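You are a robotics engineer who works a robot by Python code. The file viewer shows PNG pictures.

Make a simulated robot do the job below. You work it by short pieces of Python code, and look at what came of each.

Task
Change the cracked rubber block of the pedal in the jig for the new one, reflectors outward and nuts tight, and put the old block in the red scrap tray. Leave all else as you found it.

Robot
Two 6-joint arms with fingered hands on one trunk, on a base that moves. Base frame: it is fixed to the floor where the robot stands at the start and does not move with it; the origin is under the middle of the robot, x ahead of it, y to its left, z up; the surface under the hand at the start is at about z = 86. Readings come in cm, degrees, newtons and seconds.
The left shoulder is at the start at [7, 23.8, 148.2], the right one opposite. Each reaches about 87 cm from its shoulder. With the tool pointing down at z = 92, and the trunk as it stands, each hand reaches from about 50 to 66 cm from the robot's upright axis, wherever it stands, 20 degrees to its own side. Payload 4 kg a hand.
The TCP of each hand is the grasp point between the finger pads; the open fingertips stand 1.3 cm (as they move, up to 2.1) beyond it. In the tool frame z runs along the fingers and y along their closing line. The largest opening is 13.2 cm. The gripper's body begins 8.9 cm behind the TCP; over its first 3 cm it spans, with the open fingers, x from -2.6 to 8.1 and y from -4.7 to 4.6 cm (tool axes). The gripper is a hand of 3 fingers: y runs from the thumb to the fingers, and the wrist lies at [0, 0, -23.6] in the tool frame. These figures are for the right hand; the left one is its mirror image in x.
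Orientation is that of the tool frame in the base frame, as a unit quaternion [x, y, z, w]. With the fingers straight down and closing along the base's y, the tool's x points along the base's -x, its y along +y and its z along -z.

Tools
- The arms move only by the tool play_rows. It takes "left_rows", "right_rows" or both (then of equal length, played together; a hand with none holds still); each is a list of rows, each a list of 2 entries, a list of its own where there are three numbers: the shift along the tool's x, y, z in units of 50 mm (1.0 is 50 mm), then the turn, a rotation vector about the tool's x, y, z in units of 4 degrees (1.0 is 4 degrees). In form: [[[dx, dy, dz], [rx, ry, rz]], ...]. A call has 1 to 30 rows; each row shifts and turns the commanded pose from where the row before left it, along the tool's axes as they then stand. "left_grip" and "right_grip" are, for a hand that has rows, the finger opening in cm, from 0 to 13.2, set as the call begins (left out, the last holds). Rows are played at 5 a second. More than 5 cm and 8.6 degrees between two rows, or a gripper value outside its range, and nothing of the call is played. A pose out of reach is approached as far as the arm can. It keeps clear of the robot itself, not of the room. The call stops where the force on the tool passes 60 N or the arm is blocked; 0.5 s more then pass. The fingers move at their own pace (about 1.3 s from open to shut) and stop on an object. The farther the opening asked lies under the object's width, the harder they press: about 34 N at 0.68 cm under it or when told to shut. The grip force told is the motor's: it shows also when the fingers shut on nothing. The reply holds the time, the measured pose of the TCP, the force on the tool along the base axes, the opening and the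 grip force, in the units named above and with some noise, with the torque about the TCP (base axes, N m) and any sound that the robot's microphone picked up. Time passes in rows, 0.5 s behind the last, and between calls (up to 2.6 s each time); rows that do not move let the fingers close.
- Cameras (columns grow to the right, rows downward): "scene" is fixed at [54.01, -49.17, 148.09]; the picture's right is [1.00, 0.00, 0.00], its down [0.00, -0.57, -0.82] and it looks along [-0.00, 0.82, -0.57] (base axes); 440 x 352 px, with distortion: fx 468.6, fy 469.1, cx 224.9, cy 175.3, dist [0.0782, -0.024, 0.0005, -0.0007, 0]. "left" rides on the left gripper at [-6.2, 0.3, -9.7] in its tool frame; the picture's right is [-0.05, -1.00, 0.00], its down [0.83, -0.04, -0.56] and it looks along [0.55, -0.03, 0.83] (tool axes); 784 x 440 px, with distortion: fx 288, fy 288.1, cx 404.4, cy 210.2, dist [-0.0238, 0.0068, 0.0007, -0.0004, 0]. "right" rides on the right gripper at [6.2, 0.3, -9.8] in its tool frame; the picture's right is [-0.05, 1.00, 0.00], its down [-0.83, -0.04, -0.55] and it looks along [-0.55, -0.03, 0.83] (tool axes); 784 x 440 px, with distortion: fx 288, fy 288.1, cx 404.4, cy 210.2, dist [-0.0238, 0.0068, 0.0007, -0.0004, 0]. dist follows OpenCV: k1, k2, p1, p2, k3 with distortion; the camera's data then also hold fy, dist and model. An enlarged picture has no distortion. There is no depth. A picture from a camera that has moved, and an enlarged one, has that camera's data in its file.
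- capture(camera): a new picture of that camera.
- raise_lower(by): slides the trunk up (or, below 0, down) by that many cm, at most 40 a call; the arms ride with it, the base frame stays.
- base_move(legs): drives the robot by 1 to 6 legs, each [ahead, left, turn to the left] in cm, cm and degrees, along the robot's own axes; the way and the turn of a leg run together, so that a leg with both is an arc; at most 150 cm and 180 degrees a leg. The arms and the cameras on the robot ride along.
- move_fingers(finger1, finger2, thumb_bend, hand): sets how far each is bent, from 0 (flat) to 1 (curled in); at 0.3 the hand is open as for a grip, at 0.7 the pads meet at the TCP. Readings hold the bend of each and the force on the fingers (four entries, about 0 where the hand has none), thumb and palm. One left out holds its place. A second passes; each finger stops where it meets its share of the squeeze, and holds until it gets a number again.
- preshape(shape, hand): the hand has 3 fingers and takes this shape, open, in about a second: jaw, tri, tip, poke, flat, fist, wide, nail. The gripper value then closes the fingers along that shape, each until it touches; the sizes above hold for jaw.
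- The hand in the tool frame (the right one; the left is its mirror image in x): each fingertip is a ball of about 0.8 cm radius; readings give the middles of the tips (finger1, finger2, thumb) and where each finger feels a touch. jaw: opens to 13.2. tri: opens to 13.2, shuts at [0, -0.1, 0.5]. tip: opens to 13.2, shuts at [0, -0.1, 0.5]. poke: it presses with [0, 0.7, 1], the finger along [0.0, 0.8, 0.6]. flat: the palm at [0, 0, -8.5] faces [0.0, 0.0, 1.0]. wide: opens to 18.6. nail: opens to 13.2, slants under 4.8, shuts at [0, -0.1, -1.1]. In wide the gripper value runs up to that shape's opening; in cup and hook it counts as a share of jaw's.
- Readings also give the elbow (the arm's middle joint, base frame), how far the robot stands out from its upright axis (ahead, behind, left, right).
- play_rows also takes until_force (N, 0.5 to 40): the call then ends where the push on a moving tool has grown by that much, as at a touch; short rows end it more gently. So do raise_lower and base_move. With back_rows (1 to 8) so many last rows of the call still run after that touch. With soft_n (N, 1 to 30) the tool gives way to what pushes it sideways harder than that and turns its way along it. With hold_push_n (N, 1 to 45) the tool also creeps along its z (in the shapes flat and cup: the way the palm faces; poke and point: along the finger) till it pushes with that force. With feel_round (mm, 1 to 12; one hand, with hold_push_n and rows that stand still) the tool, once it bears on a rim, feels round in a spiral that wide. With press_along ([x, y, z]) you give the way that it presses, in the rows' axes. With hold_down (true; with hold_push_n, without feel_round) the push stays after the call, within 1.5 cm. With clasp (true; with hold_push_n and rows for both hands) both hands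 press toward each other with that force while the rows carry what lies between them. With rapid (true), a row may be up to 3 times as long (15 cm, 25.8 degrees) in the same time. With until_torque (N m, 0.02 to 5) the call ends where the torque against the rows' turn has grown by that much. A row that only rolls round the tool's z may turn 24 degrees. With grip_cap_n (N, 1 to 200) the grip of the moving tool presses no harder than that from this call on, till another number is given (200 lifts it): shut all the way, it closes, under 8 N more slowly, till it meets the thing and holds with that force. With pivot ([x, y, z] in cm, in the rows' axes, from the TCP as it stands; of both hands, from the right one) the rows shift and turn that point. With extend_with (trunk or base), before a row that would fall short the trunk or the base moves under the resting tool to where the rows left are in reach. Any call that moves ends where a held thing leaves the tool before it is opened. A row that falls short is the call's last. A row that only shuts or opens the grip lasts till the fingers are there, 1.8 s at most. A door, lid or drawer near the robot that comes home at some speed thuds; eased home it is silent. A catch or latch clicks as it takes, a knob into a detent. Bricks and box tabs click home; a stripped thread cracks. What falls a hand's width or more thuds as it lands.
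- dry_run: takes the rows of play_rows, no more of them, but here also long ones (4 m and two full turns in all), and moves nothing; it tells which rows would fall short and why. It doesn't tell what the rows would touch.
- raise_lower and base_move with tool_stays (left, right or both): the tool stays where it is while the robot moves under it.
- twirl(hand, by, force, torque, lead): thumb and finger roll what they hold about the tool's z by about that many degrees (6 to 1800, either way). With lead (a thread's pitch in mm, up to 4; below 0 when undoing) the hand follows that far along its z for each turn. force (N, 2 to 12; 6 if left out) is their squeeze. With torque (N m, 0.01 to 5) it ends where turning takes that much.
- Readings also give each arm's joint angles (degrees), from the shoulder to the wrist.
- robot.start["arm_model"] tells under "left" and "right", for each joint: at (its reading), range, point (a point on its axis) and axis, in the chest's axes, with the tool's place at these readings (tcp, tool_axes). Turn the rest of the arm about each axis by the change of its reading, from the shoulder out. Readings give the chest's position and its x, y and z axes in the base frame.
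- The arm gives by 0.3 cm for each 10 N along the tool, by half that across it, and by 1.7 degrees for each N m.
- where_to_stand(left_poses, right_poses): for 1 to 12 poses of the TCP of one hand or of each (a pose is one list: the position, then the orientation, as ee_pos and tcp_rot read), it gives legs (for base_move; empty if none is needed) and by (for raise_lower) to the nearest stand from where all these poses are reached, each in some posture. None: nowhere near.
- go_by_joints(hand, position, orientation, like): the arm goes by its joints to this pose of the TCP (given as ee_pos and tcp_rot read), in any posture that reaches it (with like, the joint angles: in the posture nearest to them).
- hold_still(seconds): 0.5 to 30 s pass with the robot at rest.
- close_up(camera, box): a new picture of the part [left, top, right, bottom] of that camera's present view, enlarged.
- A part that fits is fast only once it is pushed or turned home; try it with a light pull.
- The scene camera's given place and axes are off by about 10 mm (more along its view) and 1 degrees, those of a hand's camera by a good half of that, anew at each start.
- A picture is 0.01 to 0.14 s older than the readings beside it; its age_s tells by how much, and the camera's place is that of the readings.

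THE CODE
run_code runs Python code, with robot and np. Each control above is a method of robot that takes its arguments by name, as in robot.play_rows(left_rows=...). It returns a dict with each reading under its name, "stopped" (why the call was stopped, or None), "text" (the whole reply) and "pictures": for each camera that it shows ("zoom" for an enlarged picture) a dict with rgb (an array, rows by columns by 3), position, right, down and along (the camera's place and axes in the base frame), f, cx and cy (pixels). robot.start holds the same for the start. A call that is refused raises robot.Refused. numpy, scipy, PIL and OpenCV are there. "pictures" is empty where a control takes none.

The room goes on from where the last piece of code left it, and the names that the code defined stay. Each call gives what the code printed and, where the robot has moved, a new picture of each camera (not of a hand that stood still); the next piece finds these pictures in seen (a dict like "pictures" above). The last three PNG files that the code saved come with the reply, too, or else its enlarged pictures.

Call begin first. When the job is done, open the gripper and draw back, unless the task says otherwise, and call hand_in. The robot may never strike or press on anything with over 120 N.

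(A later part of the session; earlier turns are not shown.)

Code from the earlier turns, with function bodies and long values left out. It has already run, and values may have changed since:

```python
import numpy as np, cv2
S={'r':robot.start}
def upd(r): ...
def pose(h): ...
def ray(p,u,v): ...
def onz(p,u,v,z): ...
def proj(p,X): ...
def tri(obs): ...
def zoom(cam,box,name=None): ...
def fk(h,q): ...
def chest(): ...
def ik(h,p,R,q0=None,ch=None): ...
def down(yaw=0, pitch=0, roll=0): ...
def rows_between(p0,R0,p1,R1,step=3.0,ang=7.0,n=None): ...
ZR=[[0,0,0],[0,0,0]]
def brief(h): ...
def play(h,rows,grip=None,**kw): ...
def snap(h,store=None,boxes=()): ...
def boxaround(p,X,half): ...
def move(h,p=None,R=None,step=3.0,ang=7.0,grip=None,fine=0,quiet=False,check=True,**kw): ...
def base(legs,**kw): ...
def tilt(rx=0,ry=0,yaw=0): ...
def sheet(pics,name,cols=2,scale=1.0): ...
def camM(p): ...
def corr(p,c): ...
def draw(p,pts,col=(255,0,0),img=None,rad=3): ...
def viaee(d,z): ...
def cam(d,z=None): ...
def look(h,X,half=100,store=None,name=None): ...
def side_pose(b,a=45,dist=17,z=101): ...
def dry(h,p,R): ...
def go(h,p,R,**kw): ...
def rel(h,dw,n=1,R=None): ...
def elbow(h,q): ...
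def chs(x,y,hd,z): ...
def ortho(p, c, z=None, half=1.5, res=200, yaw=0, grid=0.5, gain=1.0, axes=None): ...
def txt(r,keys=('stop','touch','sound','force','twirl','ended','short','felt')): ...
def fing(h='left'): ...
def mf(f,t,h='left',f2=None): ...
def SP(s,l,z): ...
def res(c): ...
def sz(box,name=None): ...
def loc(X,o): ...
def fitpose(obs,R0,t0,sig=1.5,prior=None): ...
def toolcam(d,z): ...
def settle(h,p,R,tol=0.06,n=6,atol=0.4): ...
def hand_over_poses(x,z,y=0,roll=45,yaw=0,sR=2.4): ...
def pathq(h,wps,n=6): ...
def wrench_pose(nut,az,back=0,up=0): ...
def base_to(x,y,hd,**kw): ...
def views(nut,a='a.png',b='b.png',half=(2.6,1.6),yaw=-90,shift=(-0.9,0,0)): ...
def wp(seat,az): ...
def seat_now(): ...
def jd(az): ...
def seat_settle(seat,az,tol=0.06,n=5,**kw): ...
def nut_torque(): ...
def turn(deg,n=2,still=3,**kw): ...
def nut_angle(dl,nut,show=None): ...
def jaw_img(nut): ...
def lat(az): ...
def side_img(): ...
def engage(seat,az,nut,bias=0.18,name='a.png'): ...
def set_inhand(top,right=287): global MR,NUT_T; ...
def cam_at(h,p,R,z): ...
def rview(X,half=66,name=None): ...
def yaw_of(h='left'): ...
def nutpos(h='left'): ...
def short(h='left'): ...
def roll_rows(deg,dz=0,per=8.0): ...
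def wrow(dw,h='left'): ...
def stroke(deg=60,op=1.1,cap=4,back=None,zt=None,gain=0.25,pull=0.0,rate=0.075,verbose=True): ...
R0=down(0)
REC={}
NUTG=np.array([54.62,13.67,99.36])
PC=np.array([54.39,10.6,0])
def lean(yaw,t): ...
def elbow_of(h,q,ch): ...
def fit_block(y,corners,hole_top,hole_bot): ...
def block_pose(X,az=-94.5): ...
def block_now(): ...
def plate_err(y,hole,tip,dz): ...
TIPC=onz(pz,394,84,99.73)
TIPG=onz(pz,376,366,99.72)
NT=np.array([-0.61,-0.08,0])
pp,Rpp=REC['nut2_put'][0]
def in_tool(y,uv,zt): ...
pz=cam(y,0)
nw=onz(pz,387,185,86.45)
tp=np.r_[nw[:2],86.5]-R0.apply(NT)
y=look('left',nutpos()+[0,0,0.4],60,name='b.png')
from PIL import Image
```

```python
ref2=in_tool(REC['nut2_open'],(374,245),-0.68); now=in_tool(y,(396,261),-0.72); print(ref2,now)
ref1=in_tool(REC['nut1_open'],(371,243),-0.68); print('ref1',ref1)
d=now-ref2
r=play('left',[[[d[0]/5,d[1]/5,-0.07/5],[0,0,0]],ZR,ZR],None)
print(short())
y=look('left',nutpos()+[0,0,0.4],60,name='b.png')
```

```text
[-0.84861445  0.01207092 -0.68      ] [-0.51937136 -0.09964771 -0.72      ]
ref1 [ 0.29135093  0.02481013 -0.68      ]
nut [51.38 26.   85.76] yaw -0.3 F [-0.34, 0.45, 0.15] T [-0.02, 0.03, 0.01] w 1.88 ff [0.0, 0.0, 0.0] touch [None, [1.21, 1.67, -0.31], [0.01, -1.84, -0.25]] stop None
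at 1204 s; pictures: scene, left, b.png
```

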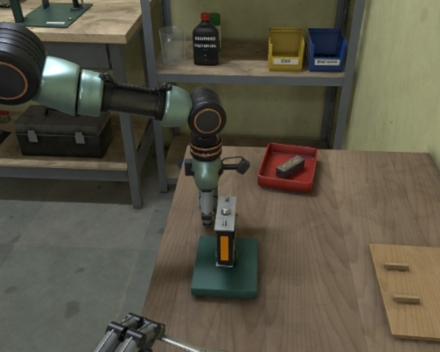

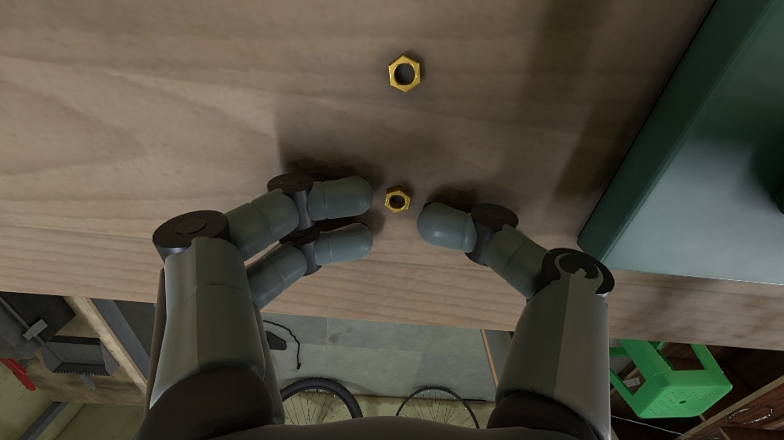

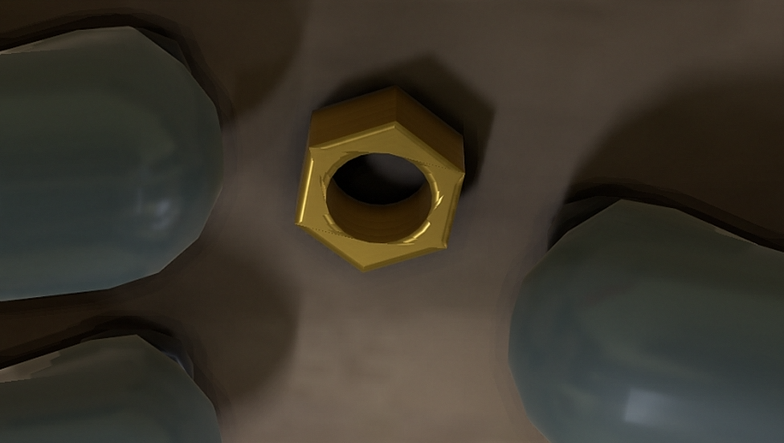

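```python
ref2=in_tool(REC['nut2_open'],(374,245),-0.47); ref1=in_tool(REC['nut1_open'],(371,243),-0.50)
now=in_tool(y,(381,197),-0.66); print(ref2,ref1,now)
d=now-ref2
r=play('left',[[[d[0]*0.8/5,d[1]*0.8/5,-0.1/5],[0,0,0]],ZR,ZR],None)
print(short())
y=look('left',nutpos()+[0,0,0.4],60,name='b.png')
```

```text
[-0.7194193   0.00790485 -0.47      ] [ 0.42271791  0.02146973 -0.5       ] [-0.90120207  0.01204217 -0.66      ]
nut [51.59 26.06 85.89] yaw -0.3 F [-0.02, 0.04, 0.1] T [0.0, -0.04, 0.0] w 1.89 ff [0.0, 0.1, 0.0] touch [None, [1.21, 1.67, -0.31], [0.01, -1.84, -0.25]] stop None
at 1206 s; pictures: scene, b.png
```

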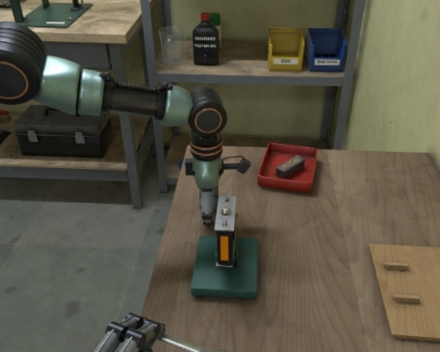

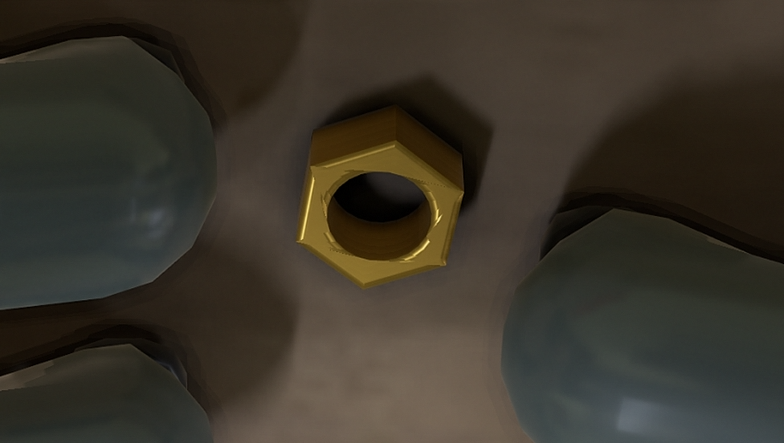

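```python
r=play('left',[ZR]*5,0,grip_cap_n=4)
print(short())
y=look('left',nutpos()+[0,0,0.4],60,name='c.png')
r=play('left',[[[0,0,-0.5/5],[0,0,0]]]*4+[ZR],None)
print(short())
y=look('left',nutpos()+[0,0,0.4],60,name='b.png')
```

```text
nut [51.58 26.06 85.92] yaw -0.3 F [0.13, -0.04, 0.58] T [-0.02, -0.05, -0.02] w 0.22 ff [4.2, 0.0, 4.1] touch [[-0.72, 0.42, -0.37], None, [-0.5, -0.54, -0.31]] stop None
nut [51.79 26.06 87.76] yaw -0.3 F [0.3, -0.38, 1.23] T [0.01, 0.0, 0.0] w 0.23 ff [3.7, 0.0, 3.8] touch [[-0.7, 0.4, -0.48], None, [-0.51, -0.54, -0.3]] stop None
at 1210 s; pictures: scene, left, c.png, b.png
```

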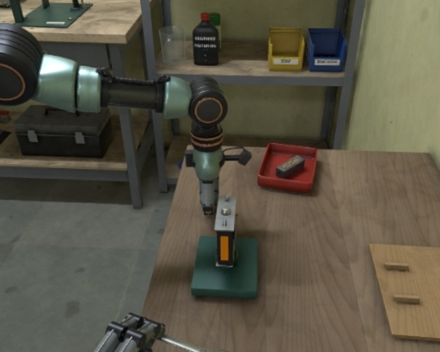

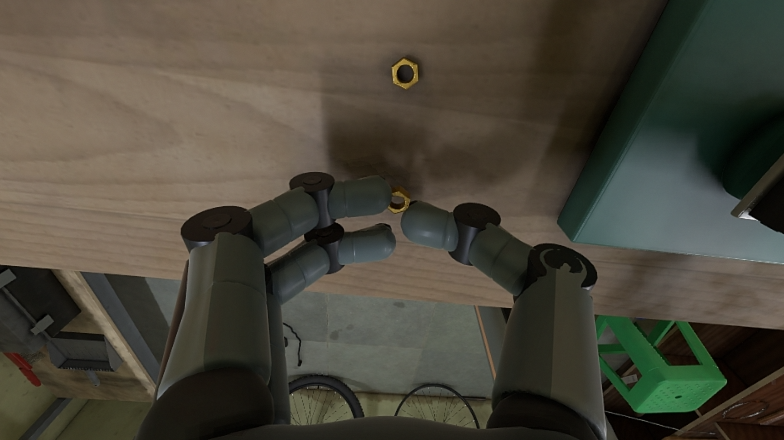

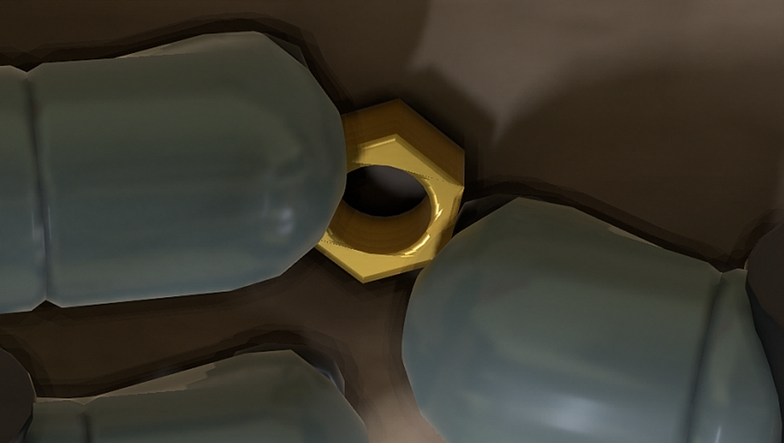

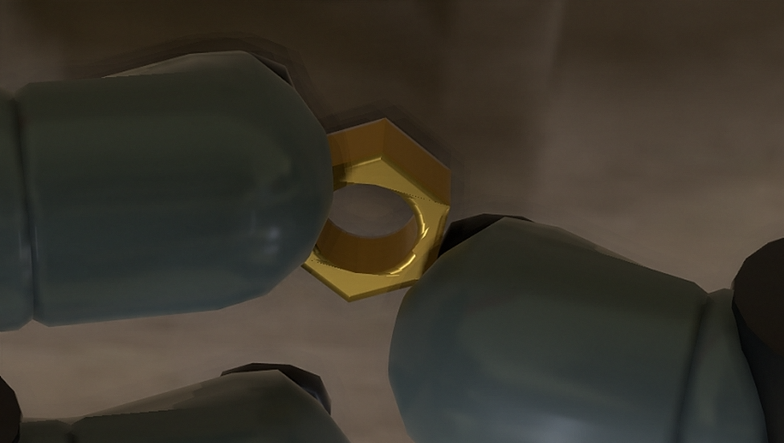

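```python
p,R=pose('left')
NT=np.array([-0.61,-0.05,0])
RG_=down(-55)
go('left',np.array([51.2,26,102.5]),R0,step=2.0)
gw=np.array([54.68,13.55,100.35])
tp=gw-RG_.apply(NT)
go('left',tp+[0,0,1.8],RG_,step=1.5,ang=6)
go('left',tp,RG_,step=0.5,until_force=2)
r=play('left',[ZR]*2,None)
print(short())
def nviews(X):
    y=look('left',nutpos()+[0,0,0.1],60,name='b.png')
    x=rview(np.r_[X[:2],99.7],30,'a.png')
    z=sz([208,188,244,217],'c.png')
    return y,x,z
y,x,z=nviews(NUTG)
```

```text
left p [ 51.06  26.01 102.46] z [ 0.     0.004 -1.   ] y [0.006 1.    0.004] F [0.5, 0.3, -0.3] T [0.02, 0.03, 0.01] w 0.2 g 4.0 q [23.8, 17.9, 0.0, 81.6, 16.9, -105.7, 86.5] stop None
left p [ 54.5   14.04 102.36] z [-0.003 -0.005 -1.   ] y [ 0.816  0.578 -0.005] F [0.4, -0.3, -0.3] T [0.02, 0.02, 0.0] w 0.2 g 4.0 q [29.5, 0.5, 0.0, 75.8, 0.8, -105.3, 34.6] stop None
left p [ 54.48  14.21 100.14] z [-0.003 -0.005 -1.   ] y [ 0.816  0.578 -0.005] F [0.2, -0.8, 1.0] T [-0.02, -0.01, -0.02] w 0.2 g 4.1 q [28.7, 0.5, 0.0, 73.2, 0.8, -101.9, 34.6] stop None
nut [ 54.79  13.69 100.16] yaw -54.7 F [-0.38, -0.1, -0.03] T [0.02, 0.0, -0.01] w 0.20 ff [3.6, 0.0, 3.5] touch [[-0.65, 0.41, -0.27], None, [-0.41, -0.61, -0.3]] stop None
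at 1217 s; pictures: scene, left, b.png, a.png, c.png
```

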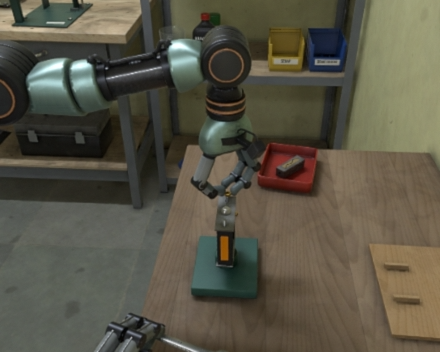

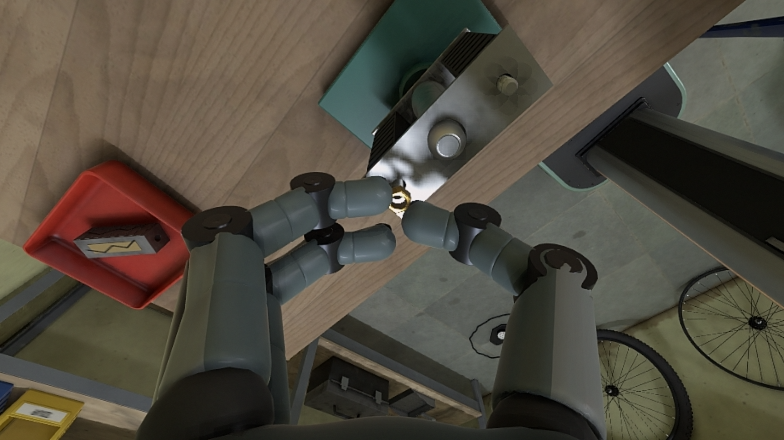

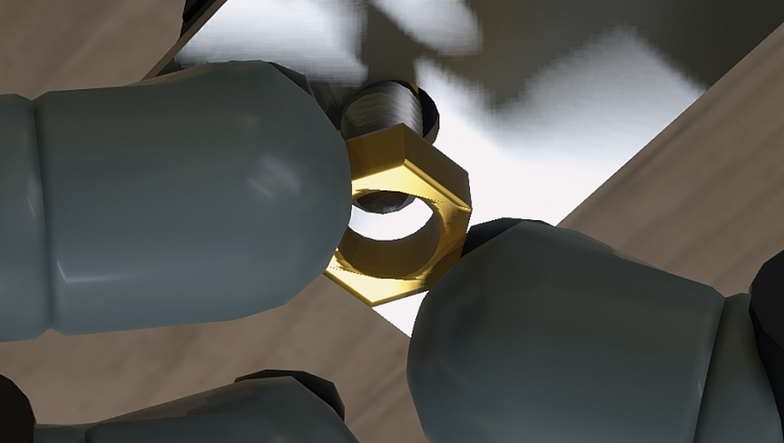

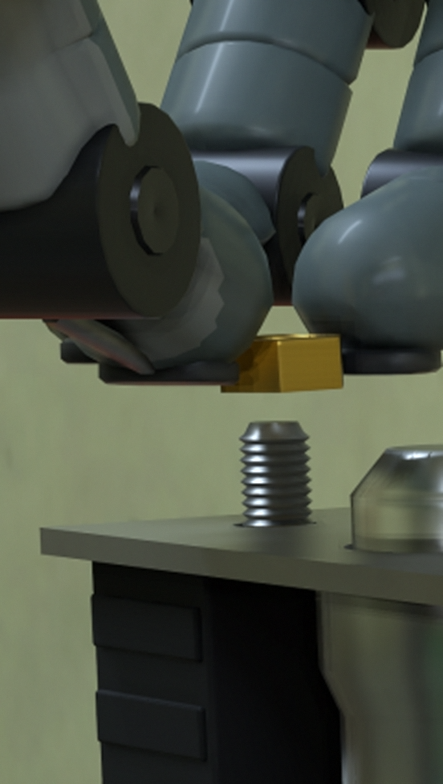

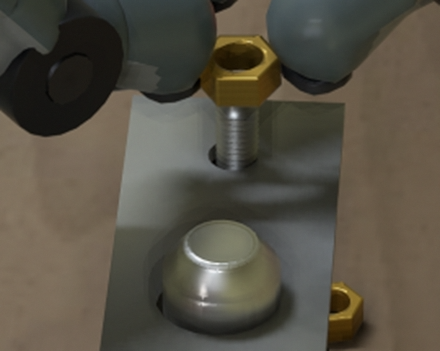

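```python
r=play('left',[wrow([-0.02,0.01,-0.06])]+[[[0,0,0.06/5],[0,0,0]]]*17,None,until_force=2.0)
print(short())
y,x,z=nviews(NUTG)
```

```text
STOPPED stopped in row 13 (left hand): the force on the tool changed by as much as was asked; the commanded pose now lies on the row's line, as far along as the tool got
nut [54.69 13.63 99.5 ] yaw -54.7 F [0.16, -0.12, 0.18] T [0.01, -0.01, -0.02] w 0.20 ff [3.8, 0.0, 3.1] touch [[-0.63, 0.33, -0.32], None, [-0.47, -0.62, -0.42]] stop stopped in row 13 (left hand): the force on the tool changed by as much as was asked; the commanded pose now lies on the row's line, as far along as the tool got
at 1221 s; pictures: scene, left, b.png, a.png, c.png
```

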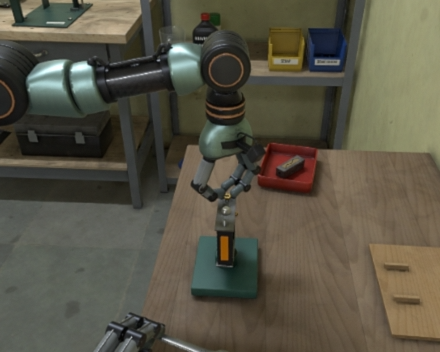

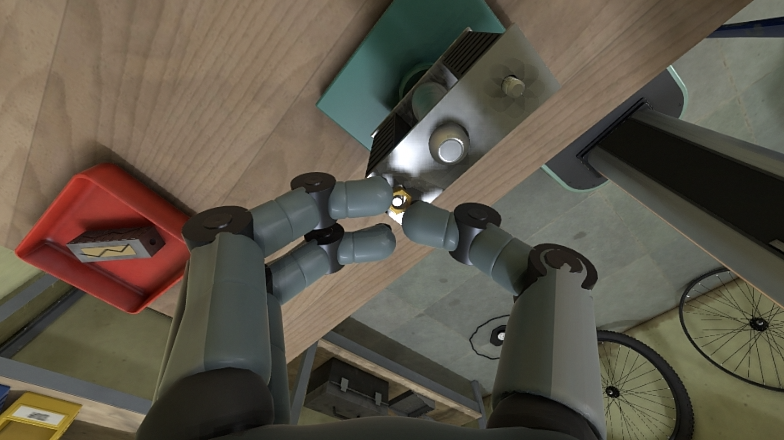

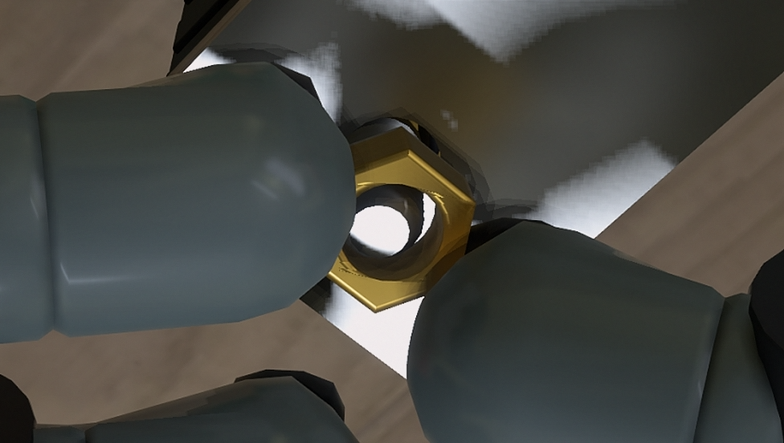

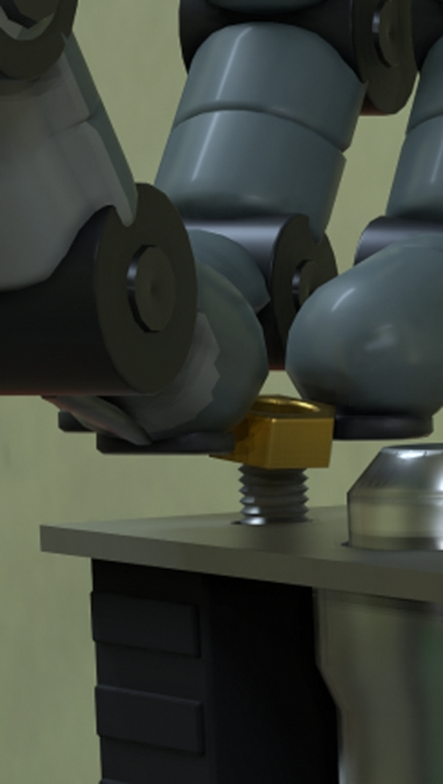

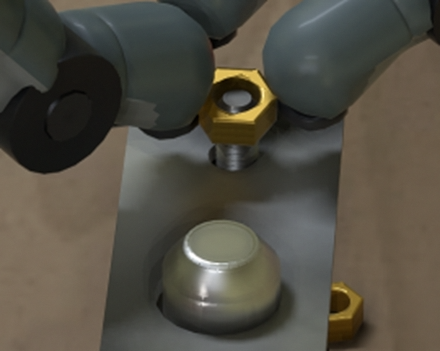

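```python
r=play('left',[ZR]*4,1.2)
print(short())
y,x,z=nviews(NUTG)
```

```text
nut [54.69 13.57 99.45] yaw -54.7 F [-0.04, 0.29, -0.06] T [-0.02, -0.01, 0.0] w 1.03 ff [0.1, 0.0, 0.0] touch [[-0.69, 0.41, -0.29], None, [-0.49, -0.62, -0.36]] stop None
at 1224 s; pictures: scene, left, b.png, a.png, c.png
```

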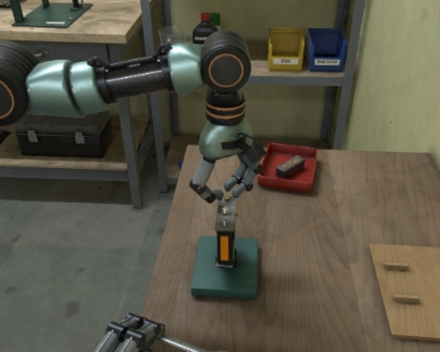

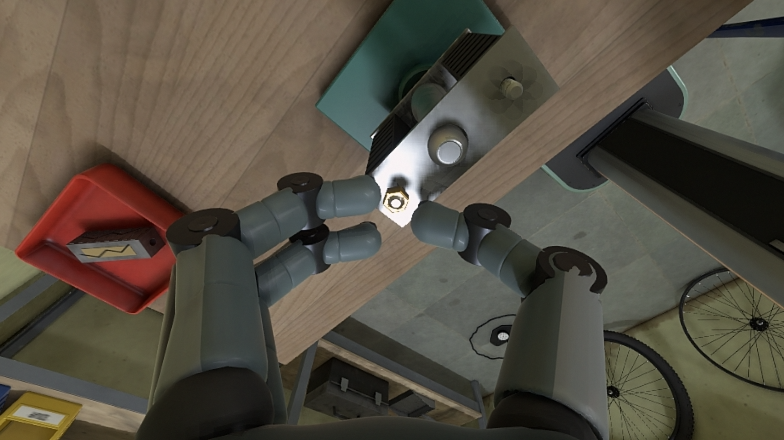

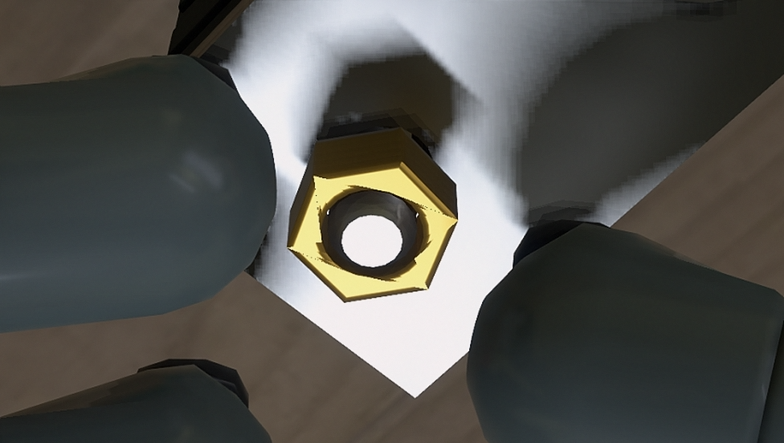

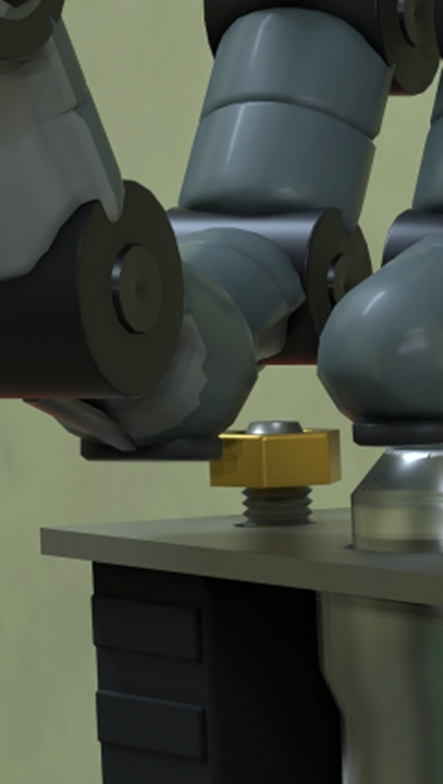

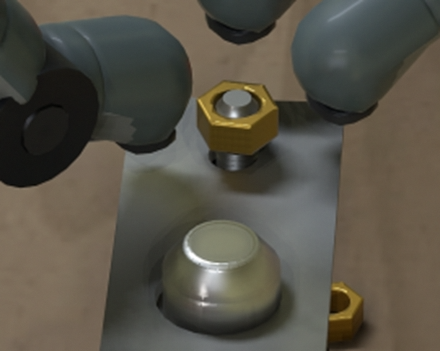

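```python
NT=np.array([-0.61,-0.08,0])
r=play('left',[wrow([0.04,0.04,-0.15]),ZR],None)
ST={'turned':0.0,'c':np.array([54.72,13.6]),'z0':99.27}
def stroke(deg=60,op=1.1,cap=4,back=None,zt=None,gain=0.25,rate=0.075,verbose=True,zmin=98.88,**kw):
    back=deg if back is None else back
    r=play('left',[ZR]+(roll_rows(-back) if back else [])+[ZR],op,pivot=list(NT),grip_cap_n=cap)
    if r['stopped']: print('STOP back',short()); return False
    n=nutpos()
    zt=max(zmin,ST['z0']+ST['turned']/360*rate) if zt is None else zt
    e=np.r_[ST['c'],zt]-n
    e=np.where(abs(e)>0.08,e*gain,0); e=np.clip(e,-0.12,0.12)
    ffo=[r['left_finger forces'][i] for i in (0,1,4)]
    rows=[wrow(e),ZR,ZR,ZR]+roll_rows(deg,rate*deg/360 if zt>zmin else 0)+[ZR,ZR]
    r=play('left',rows,0,pivot=list(NT),grip_cap_n=cap,**kw)
    ST['turned']+=deg
    F=r.get('left_mean force',r['left_contact_force'])
    if verbose: print('%5d open n %s ff %s | closed n %s w %.2f ff %s F %s Tz %.2f'%(ST['turned'],np.round(n,2),ffo,np.round(nutpos(),2),r['left_width'],[r['left_finger forces'][i] for i in (0,1,4)],F,r['left_wrist_torque'][2]), r['stopped'] or '', r.get('sound',''))
    return not r['stopped']
for i in range(8):
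    if not stroke(-60,back=0 if i==0 else None): break
r=play('left',[ZR]+roll_rows(60)+[ZR],1.2,pivot=list(NT))
y,x,z=nviews(NUTG)
```

```text
-60 open n [54.76 13.51 99.36] ff [0.1, 0.0, 0.1] | closed n [54.63 13.69 99.4 ] w 0.11 ff [2.9, 0.1, 5.2] F [-1.87, 1.28, 0.47] Tz 0.02  
 -120 open n [54.61 13.46 99.29] ff [0.0, 0.0, 0.1] | closed n [54.62 13.58 99.5 ] w 0.17 ff [1.7, 0.1, 4.4] F [-2.84, 0.27, 0.58] Tz -0.02  
 -180 open n [54.72 13.59 99.51] ff [0.1, 0.0, 0.0] | closed n [54.72 13.61 99.37] w 0.17 ff [2.6, 0.0, 5.0] F [-2.39, 0.48, 0.56] Tz -0.01  
 -240 open n [54.64 13.56 99.18] ff [0.1, 0.0, 0.0] | closed n [54.67 13.72 99.38] w 0.16 ff [1.7, 0.0, 3.9] F [-2.45, -0.19, -0.89] Tz 0.00  
 -300 open n [54.69 13.58 99.27] ff [0.0, 0.1, 0.1] | closed n [54.74 13.55 99.37] w 0.15 ff [2.3, 0.0, 4.9] F [-1.67, 1.23, 0.61] Tz 0.00  
 -360 open n [54.67 13.68 99.38] ff [0.0, 0.0, 0.0] | closed n [54.67 13.57 99.33] w 0.22 ff [2.8, 0.1, 4.9] F [-1.95, 1.54, 2.65] Tz 0.00  
 -420 open n [54.68 13.59 99.2 ] ff [0.0, 0.1, 0.1] | closed n [54.63 13.78 99.31] w 0.22 ff [3.0, 0.0, 3.9] F [-1.23, 0.0, -0.39] Tz 0.00  
 -480 open n [54.68 13.61 99.24] ff [0.0, 0.0, 0.0] | closed n [54.76 13.62 99.21] w 0.16 ff [2.7, 0.1, 3.9] F [-1.28, -0.33, 0.01] Tz 0.01
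at 1277 s; pictures: scene, b.png, a.png, c.png
```

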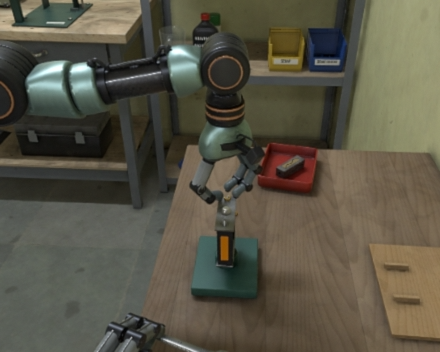

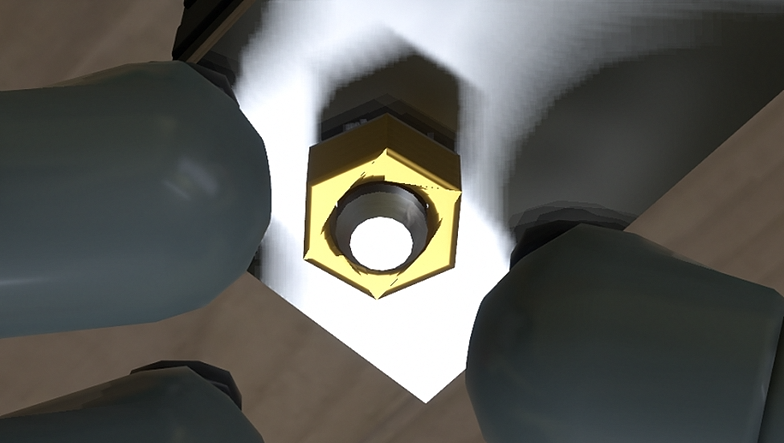

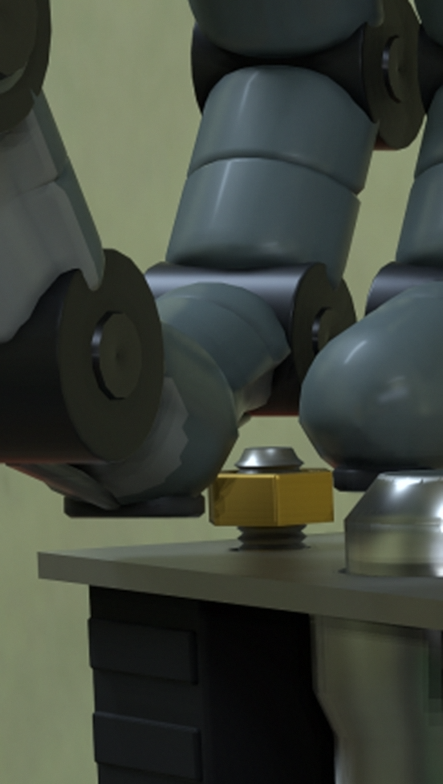

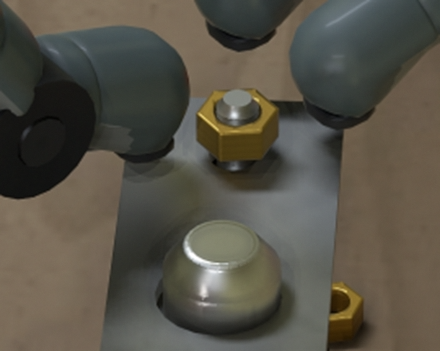

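```python
ST['c']=np.array([54.65,13.62]); ST['z0']=99.3
r=play('left',[wrow([-0.04,0.0,-0.03]),ZR],None)
for i in range(11):
    if not stroke(-60,back=0 if i==0 else None,rate=0.1): break
r=play('left',[ZR]+roll_rows(60)+[ZR],1.2,pivot=list(NT))
y,x,z=nviews(NUTG)
```

```text
-540 open n [54.74 13.66 99.26] ff [0.1, 0.1, 0.0] | closed n [54.67 13.64 99.13] w 0.18 ff [3.5, 0.0, 4.4] F [0.59, 2.26, 1.22] Tz 0.02  
 -600 open n [54.58 13.55 99.31] ff [0.0, 0.1, 0.1] | closed n [54.63 13.64 99.24] w 0.22 ff [1.8, 0.0, 3.4] F [-0.91, 1.35, -0.03] Tz 0.04  
 -660 open n [54.64 13.66 99.08] ff [0.0, 0.1, 0.1] | closed n [54.61 13.68 99.16] w 0.19 ff [2.4, 0.0, 4.9] F [-1.38, 1.47, 0.69] Tz 0.00  
 -720 open n [54.65 13.68 99.19] ff [0.0, 0.0, 0.0] | closed n [54.66 13.66 99.15] w 0.15 ff [2.6, 0.0, 3.1] F [-0.1, 1.47, 0.37] Tz 0.01  
 -780 open n [54.57 13.62 99.23] ff [0.1, 0.1, 0.0] | closed n [54.57 13.67 99.25] w 0.17 ff [2.3, 0.1, 5.0] F [-2.79, -0.55, 0.32] Tz 0.02  
 -840 open n [54.65 13.62 99.13] ff [0.1, 0.0, 0.0] | closed n [54.64 13.68 99.31] w 0.14 ff [2.4, 0.1, 4.8] F [-2.68, 0.88, 0.69] Tz 0.02  
 -900 open n [54.8  13.74 99.15] ff [0.0, 0.0, 0.1] | closed n [54.67 13.66 99.08] w 0.12 ff [3.0, 0.0, 3.2] F [0.21, 1.62, 0.55] Tz -0.01  
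 -960 open n [54.6  13.55 99.16] ff [0.0, 0.0, 0.0] | closed n [54.59 13.64 99.17] w 0.12 ff [3.2, 0.0, 5.1] F [-1.13, 1.72, 0.47] Tz 0.01  
-1020 open n [54.65 13.56 99.08] ff [0.0, 0.0, 0.0] | closed n [54.57 13.53 99.09] w 0.22 ff [2.4, 0.0, 4.0] F [-1.28, 1.32, 0.81] Tz -0.02  
-1080 open n [54.58 13.61 99.05] ff [0.0, 0.0, 0.1] | closed n [54.58 13.79 99.14] w 0.21 ff [3.0, 0.0, 3.3] F [-0.74, 1.37, 1.4] Tz 0.00  
-1140 open n [54.61 13.59 99.07] ff [0.1, 0.0, 0.0] | closed n [54.56 13.58 99.18] w 0.16 ff [1.9, 0.0, 3.9] F [-1.17, 2.16, 0.36] Tz -0.03
at 1349 s; pictures: scene, b.png, a.png, c.png
```

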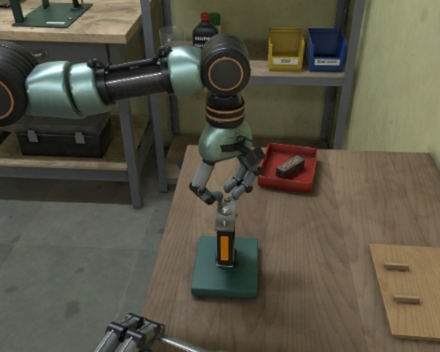

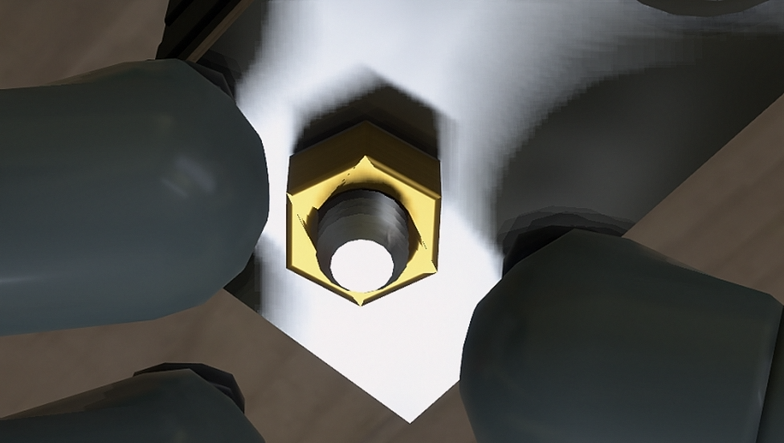

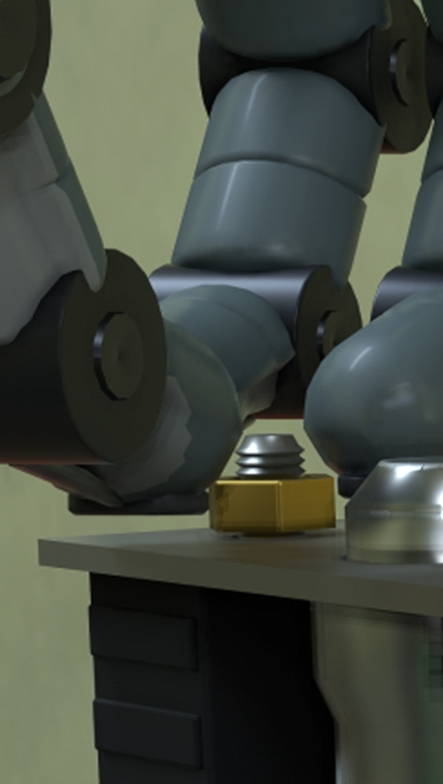

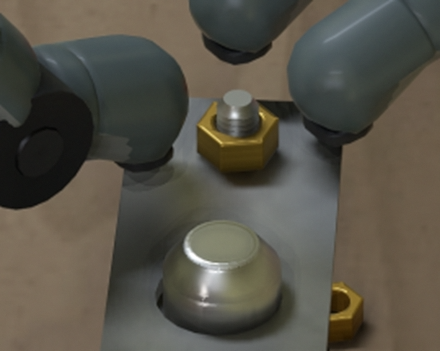

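```python
ims=[]
for i in range(4):
    if not stroke(-60,back=0 if i==0 else None,rate=0.1,zt=98.95): break
    yy=look('left',NUTG,45); ims.append(yy['z'][0])
sheet(ims,'b.png',2,0.7)
x=rview(NUTG,30,'a.png')
```

```text
-1200 open n [54.64 13.64 99.17] ff [0.0, 0.0, 0.0] | closed n [54.62 13.65 99.02] w 0.17 ff [3.1, 0.0, 3.2] F [0.13, 0.92, 0.54] Tz -0.01  
-1260 open n [54.53 13.56 98.97] ff [0.0, 0.1, 0.1] | closed n [54.46 13.59 99.01] w 0.19 ff [2.1, 0.0, 3.8] F [-1.23, 1.66, 0.44] Tz -0.02  
-1320 open n [54.69 13.58 99.1 ] ff [0.0, 0.0, 0.0] | closed n [54.66 13.72 99.06] w 0.21 ff [3.3, 0.0, 2.9] F [0.89, 1.78, 0.19] Tz 0.05  
-1380 open n [54.69 13.61 98.87] ff [0.1, 0.0, 0.0] | closed n [54.64 13.67 99.09] w 0.19 ff [2.2, 0.1, 4.1] F [-1.17, 1.91, 0.07] Tz 0.01
at 1374 s; pictures: scene, left, b.png, a.png
```

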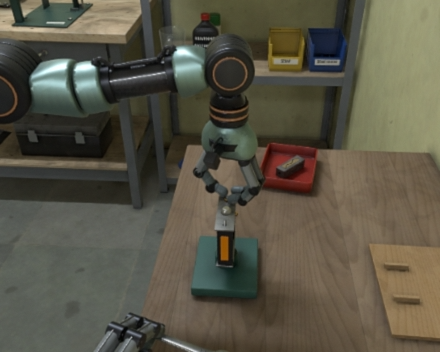

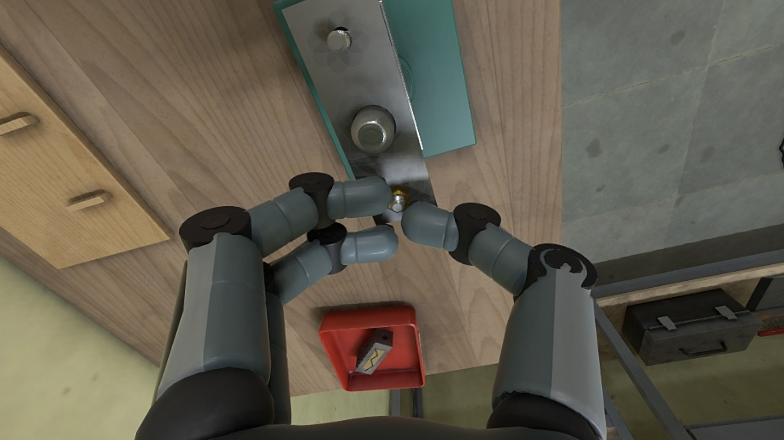

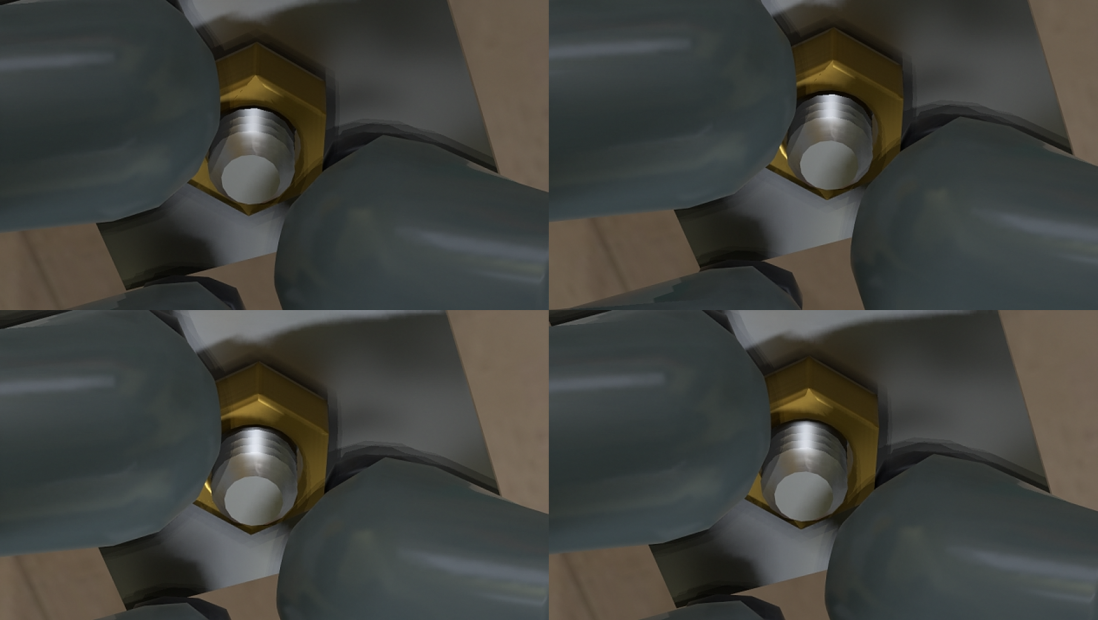

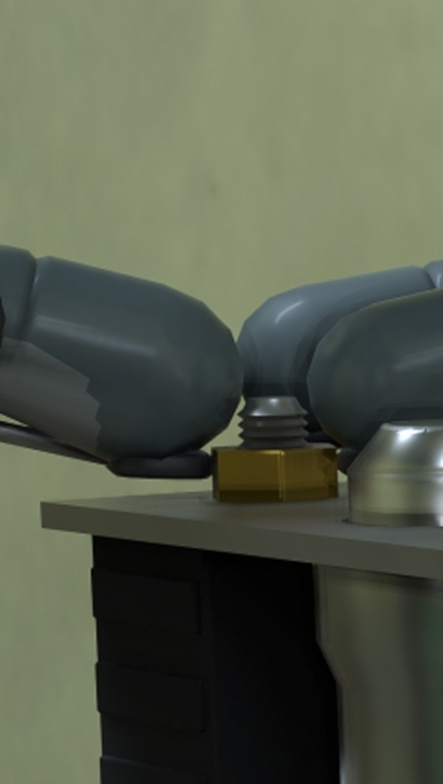

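```python
def half_strokes(X,n=1,cap=4,zt=98.95,parts=(20,20,20)):
    ims=[]
    for i in range(n):
        r=play('left',[ZR]+roll_rows(60)+[ZR],1.1,pivot=list(NT),grip_cap_n=cap)
        e=np.r_[ST['c'],zt]-nutpos(); e=np.clip(np.where(abs(e)>0.08,e*0.4,0),-0.12,0.12)
        r=play('left',[wrow(e),ZR,ZR,ZR],0,grip_cap_n=cap)
        ims.append(look('left',X,45)['z'][0])
        for a in parts:
            r=play('left',roll_rows(-a,0,5)+[ZR]*3,None,pivot=list(NT))
            print(short())
            ims.append(look('left',X,45)['z'][0])
        ST['turned']-=60
    return ims
ims=half_strokes(NUTG,1)
sheet(ims,'b.png',2,0.7)
x=rview(NUTG,30,'a.png')
```

```text
nut [54.69 13.62 99.03] yaw -75.0 F [-1.06, 0.24, 2.15] T [0.0, -0.01, -0.02] w 0.27 ff [3.4, 0.1, 3.9] touch [[-0.7, 0.57, -0.31], None, [-0.4, -0.51, -0.47]] stop None
nut [54.54 13.67 99.1 ] yaw -95.3 F [-0.31, 0.44, 0.44] T [-0.01, 0.01, 0.01] w 0.26 ff [3.0, 0.1, 3.4] touch [[-0.73, 0.48, -0.34], None, [-0.42, -0.53, -0.37]] stop None
nut [54.67 13.6  99.09] yaw -114.9 F [-2.04, 0.66, 0.38] T [0.01, 0.01, 0.0] w 0.26 ff [2.0, 0.0, 3.9] touch [[-0.82, 0.43, -0.25], None, [-0.46, -0.42, -0.29]] stop None
at 1386 s; pictures: scene, b.png, a.png
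```

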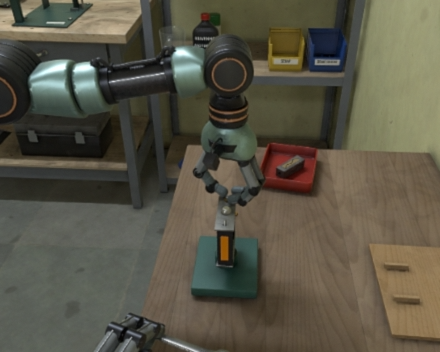

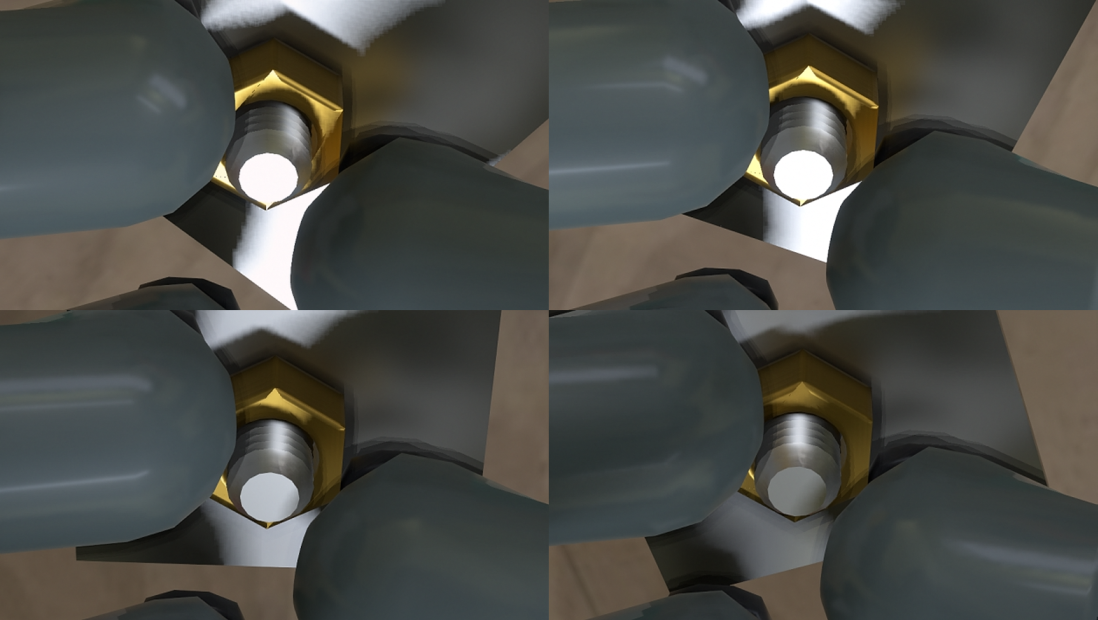

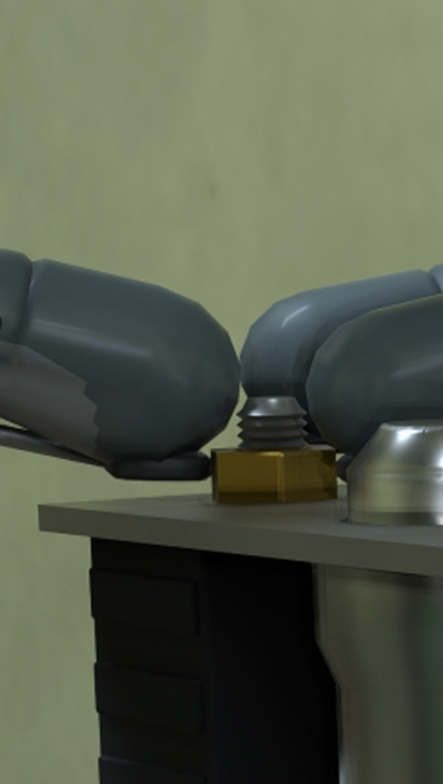

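```python
ims=half_strokes(NUTG,1)
sheet(ims,'b.png',2,0.7)
x=rview(NUTG,30,'a.png')
x=rview(PC+[0,0,99.3],60,'c.png')
```

```text
nut [54.62 13.6  98.96] yaw -74.6 F [1.14, -2.19, 0.34] T [0.02, 0.02, 0.01] w 0.19 ff [3.4, 0.1, 3.2] touch [[-0.76, 0.54, -0.31], None, [-0.29, -0.47, -0.43]] stop None
nut [54.6  13.76 99.02] yaw -95.1 F [-1.89, -0.16, 0.27] T [-0.03, 0.01, 0.02] w 0.19 ff [2.5, 0.1, 4.6] touch [[-0.82, 0.47, -0.27], None, [-0.3, -0.6, -0.3]] stop None
nut [54.48 13.56 99.09] yaw -114.9 F [-2.42, -0.46, 0.02] T [0.02, 0.01, 0.05] w 0.23 ff [1.7, 0.0, 3.9] touch [[-0.69, 0.38, -0.32], None, [-0.16, -0.53, -0.24]] stop None
at 1397 s; pictures: scene, b.png, a.png, c.png
```

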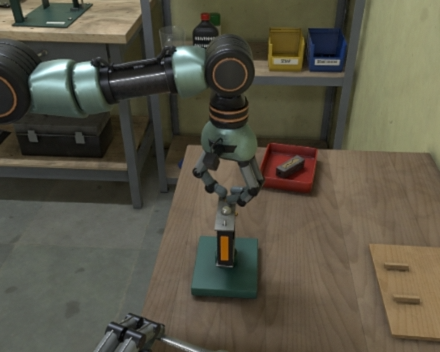

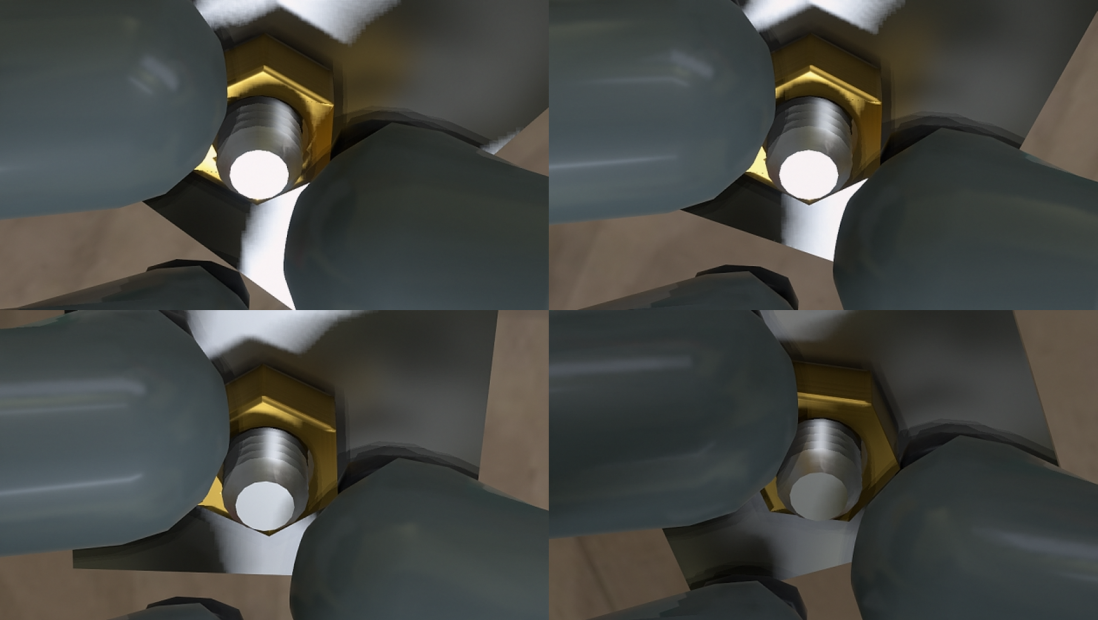

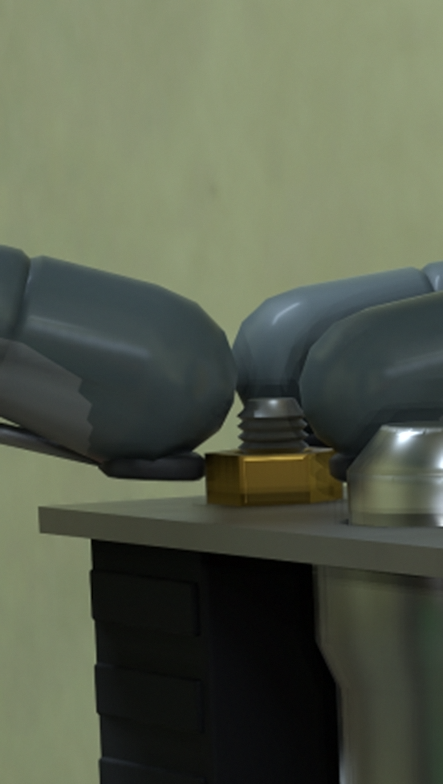

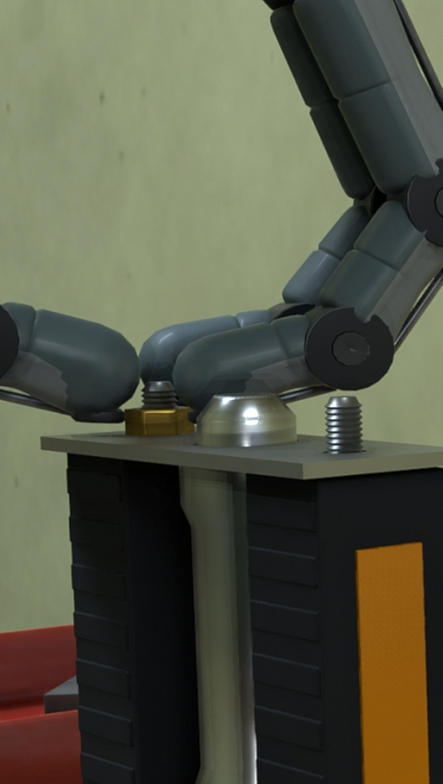

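```python
r=play('left',[ZR]*3,1.6)
r=play('left',rel('left',[0,0,2.0],4)+roll_rows(20)+[ZR],None)
y=look('left',NUTG,60,name='c.png'); REC['G_fingertight']=y
NT=np.array([0.61,-0.08,0])
pp,Rpp=REC['nut1_put'][0]
p,R=pose('left')
go('left',p+[0,0,2],R,step=2)
go('left',np.array([56,24,103.0]),down(-20),step=2.5,ang=7,grip=1.8,grip_cap_n=4)
go('left',np.array([57,26,96.0]),R0,step=2.5,ang=7)
upd(robot.raise_lower(by=-7,tool_stays='both')); print(S['r']['chest position'], S['r']['stopped'])
go('left',pp+[0.1,0.1,1.5],R0,step=2.0)
settle('left',pp+[0.1,0.1,1.5],R0)
y=look('left',pp+[-0.6,0,0.4],60,name='b.png')
```

```text
left p [ 55.12  14.21 102.84] z [ 0.002  0.004 -1.   ] y [ 0.996 -0.089  0.001] F [-0.4, -0.4, 0.0] T [-0.04, -0.01, 0.01] w 1.38 g 0.1 q [30.7, 0.5, 0.0, 75.1, 0.3, -105.6, -5.9] stop None
left p [ 55.81  23.93 102.98] z [-0.003 -0.004 -1.   ] y [ 0.341  0.94  -0.004] F [-0.6, -0.2, -0.5] T [0.02, 0.02, -0.01] w 1.7 g 0.0 q [33.6, 12.7, 0.0, 68.9, 11.0, -102.9, 64.9] stop None
left p [57.18 25.88 95.95] z [-0.002  0.002 -1.   ] y [-0.004  1.     0.002] F [0.0, 0.0, -0.5] T [0.0, 0.02, 0.01] w 1.7 g 0.1 q [37.0, 12.6, 0.0, 50.3, 9.9, -87.9, 81.7] stop None
[-1.72, -10.42, 139.97] None
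left p [57.14 26.21 87.36] z [-0.     0.002 -1.   ] y [-0.002  1.     0.002] F [0.1, -0.5, 0.6] T [-0.02, -0.01, 0.04] w 1.7 g 0.0 q [38.0, 12.6, 0.0, 45.5, 9.8, -84.2, 80.7] stop None
left p [57.17 26.02 87.43] z [-0.008  0.002 -1.   ] y [0.    1.    0.002] F [-0.4, -0.5, -0.1] T [0.0, 0.02, -0.02] w 1.7 g 0.1 q [38.6, 12.4, 0.0, 44.7, 9.6, -84.4, 80.7] stop None
at 1414 s; pictures: scene, left, c.png, b.png
```

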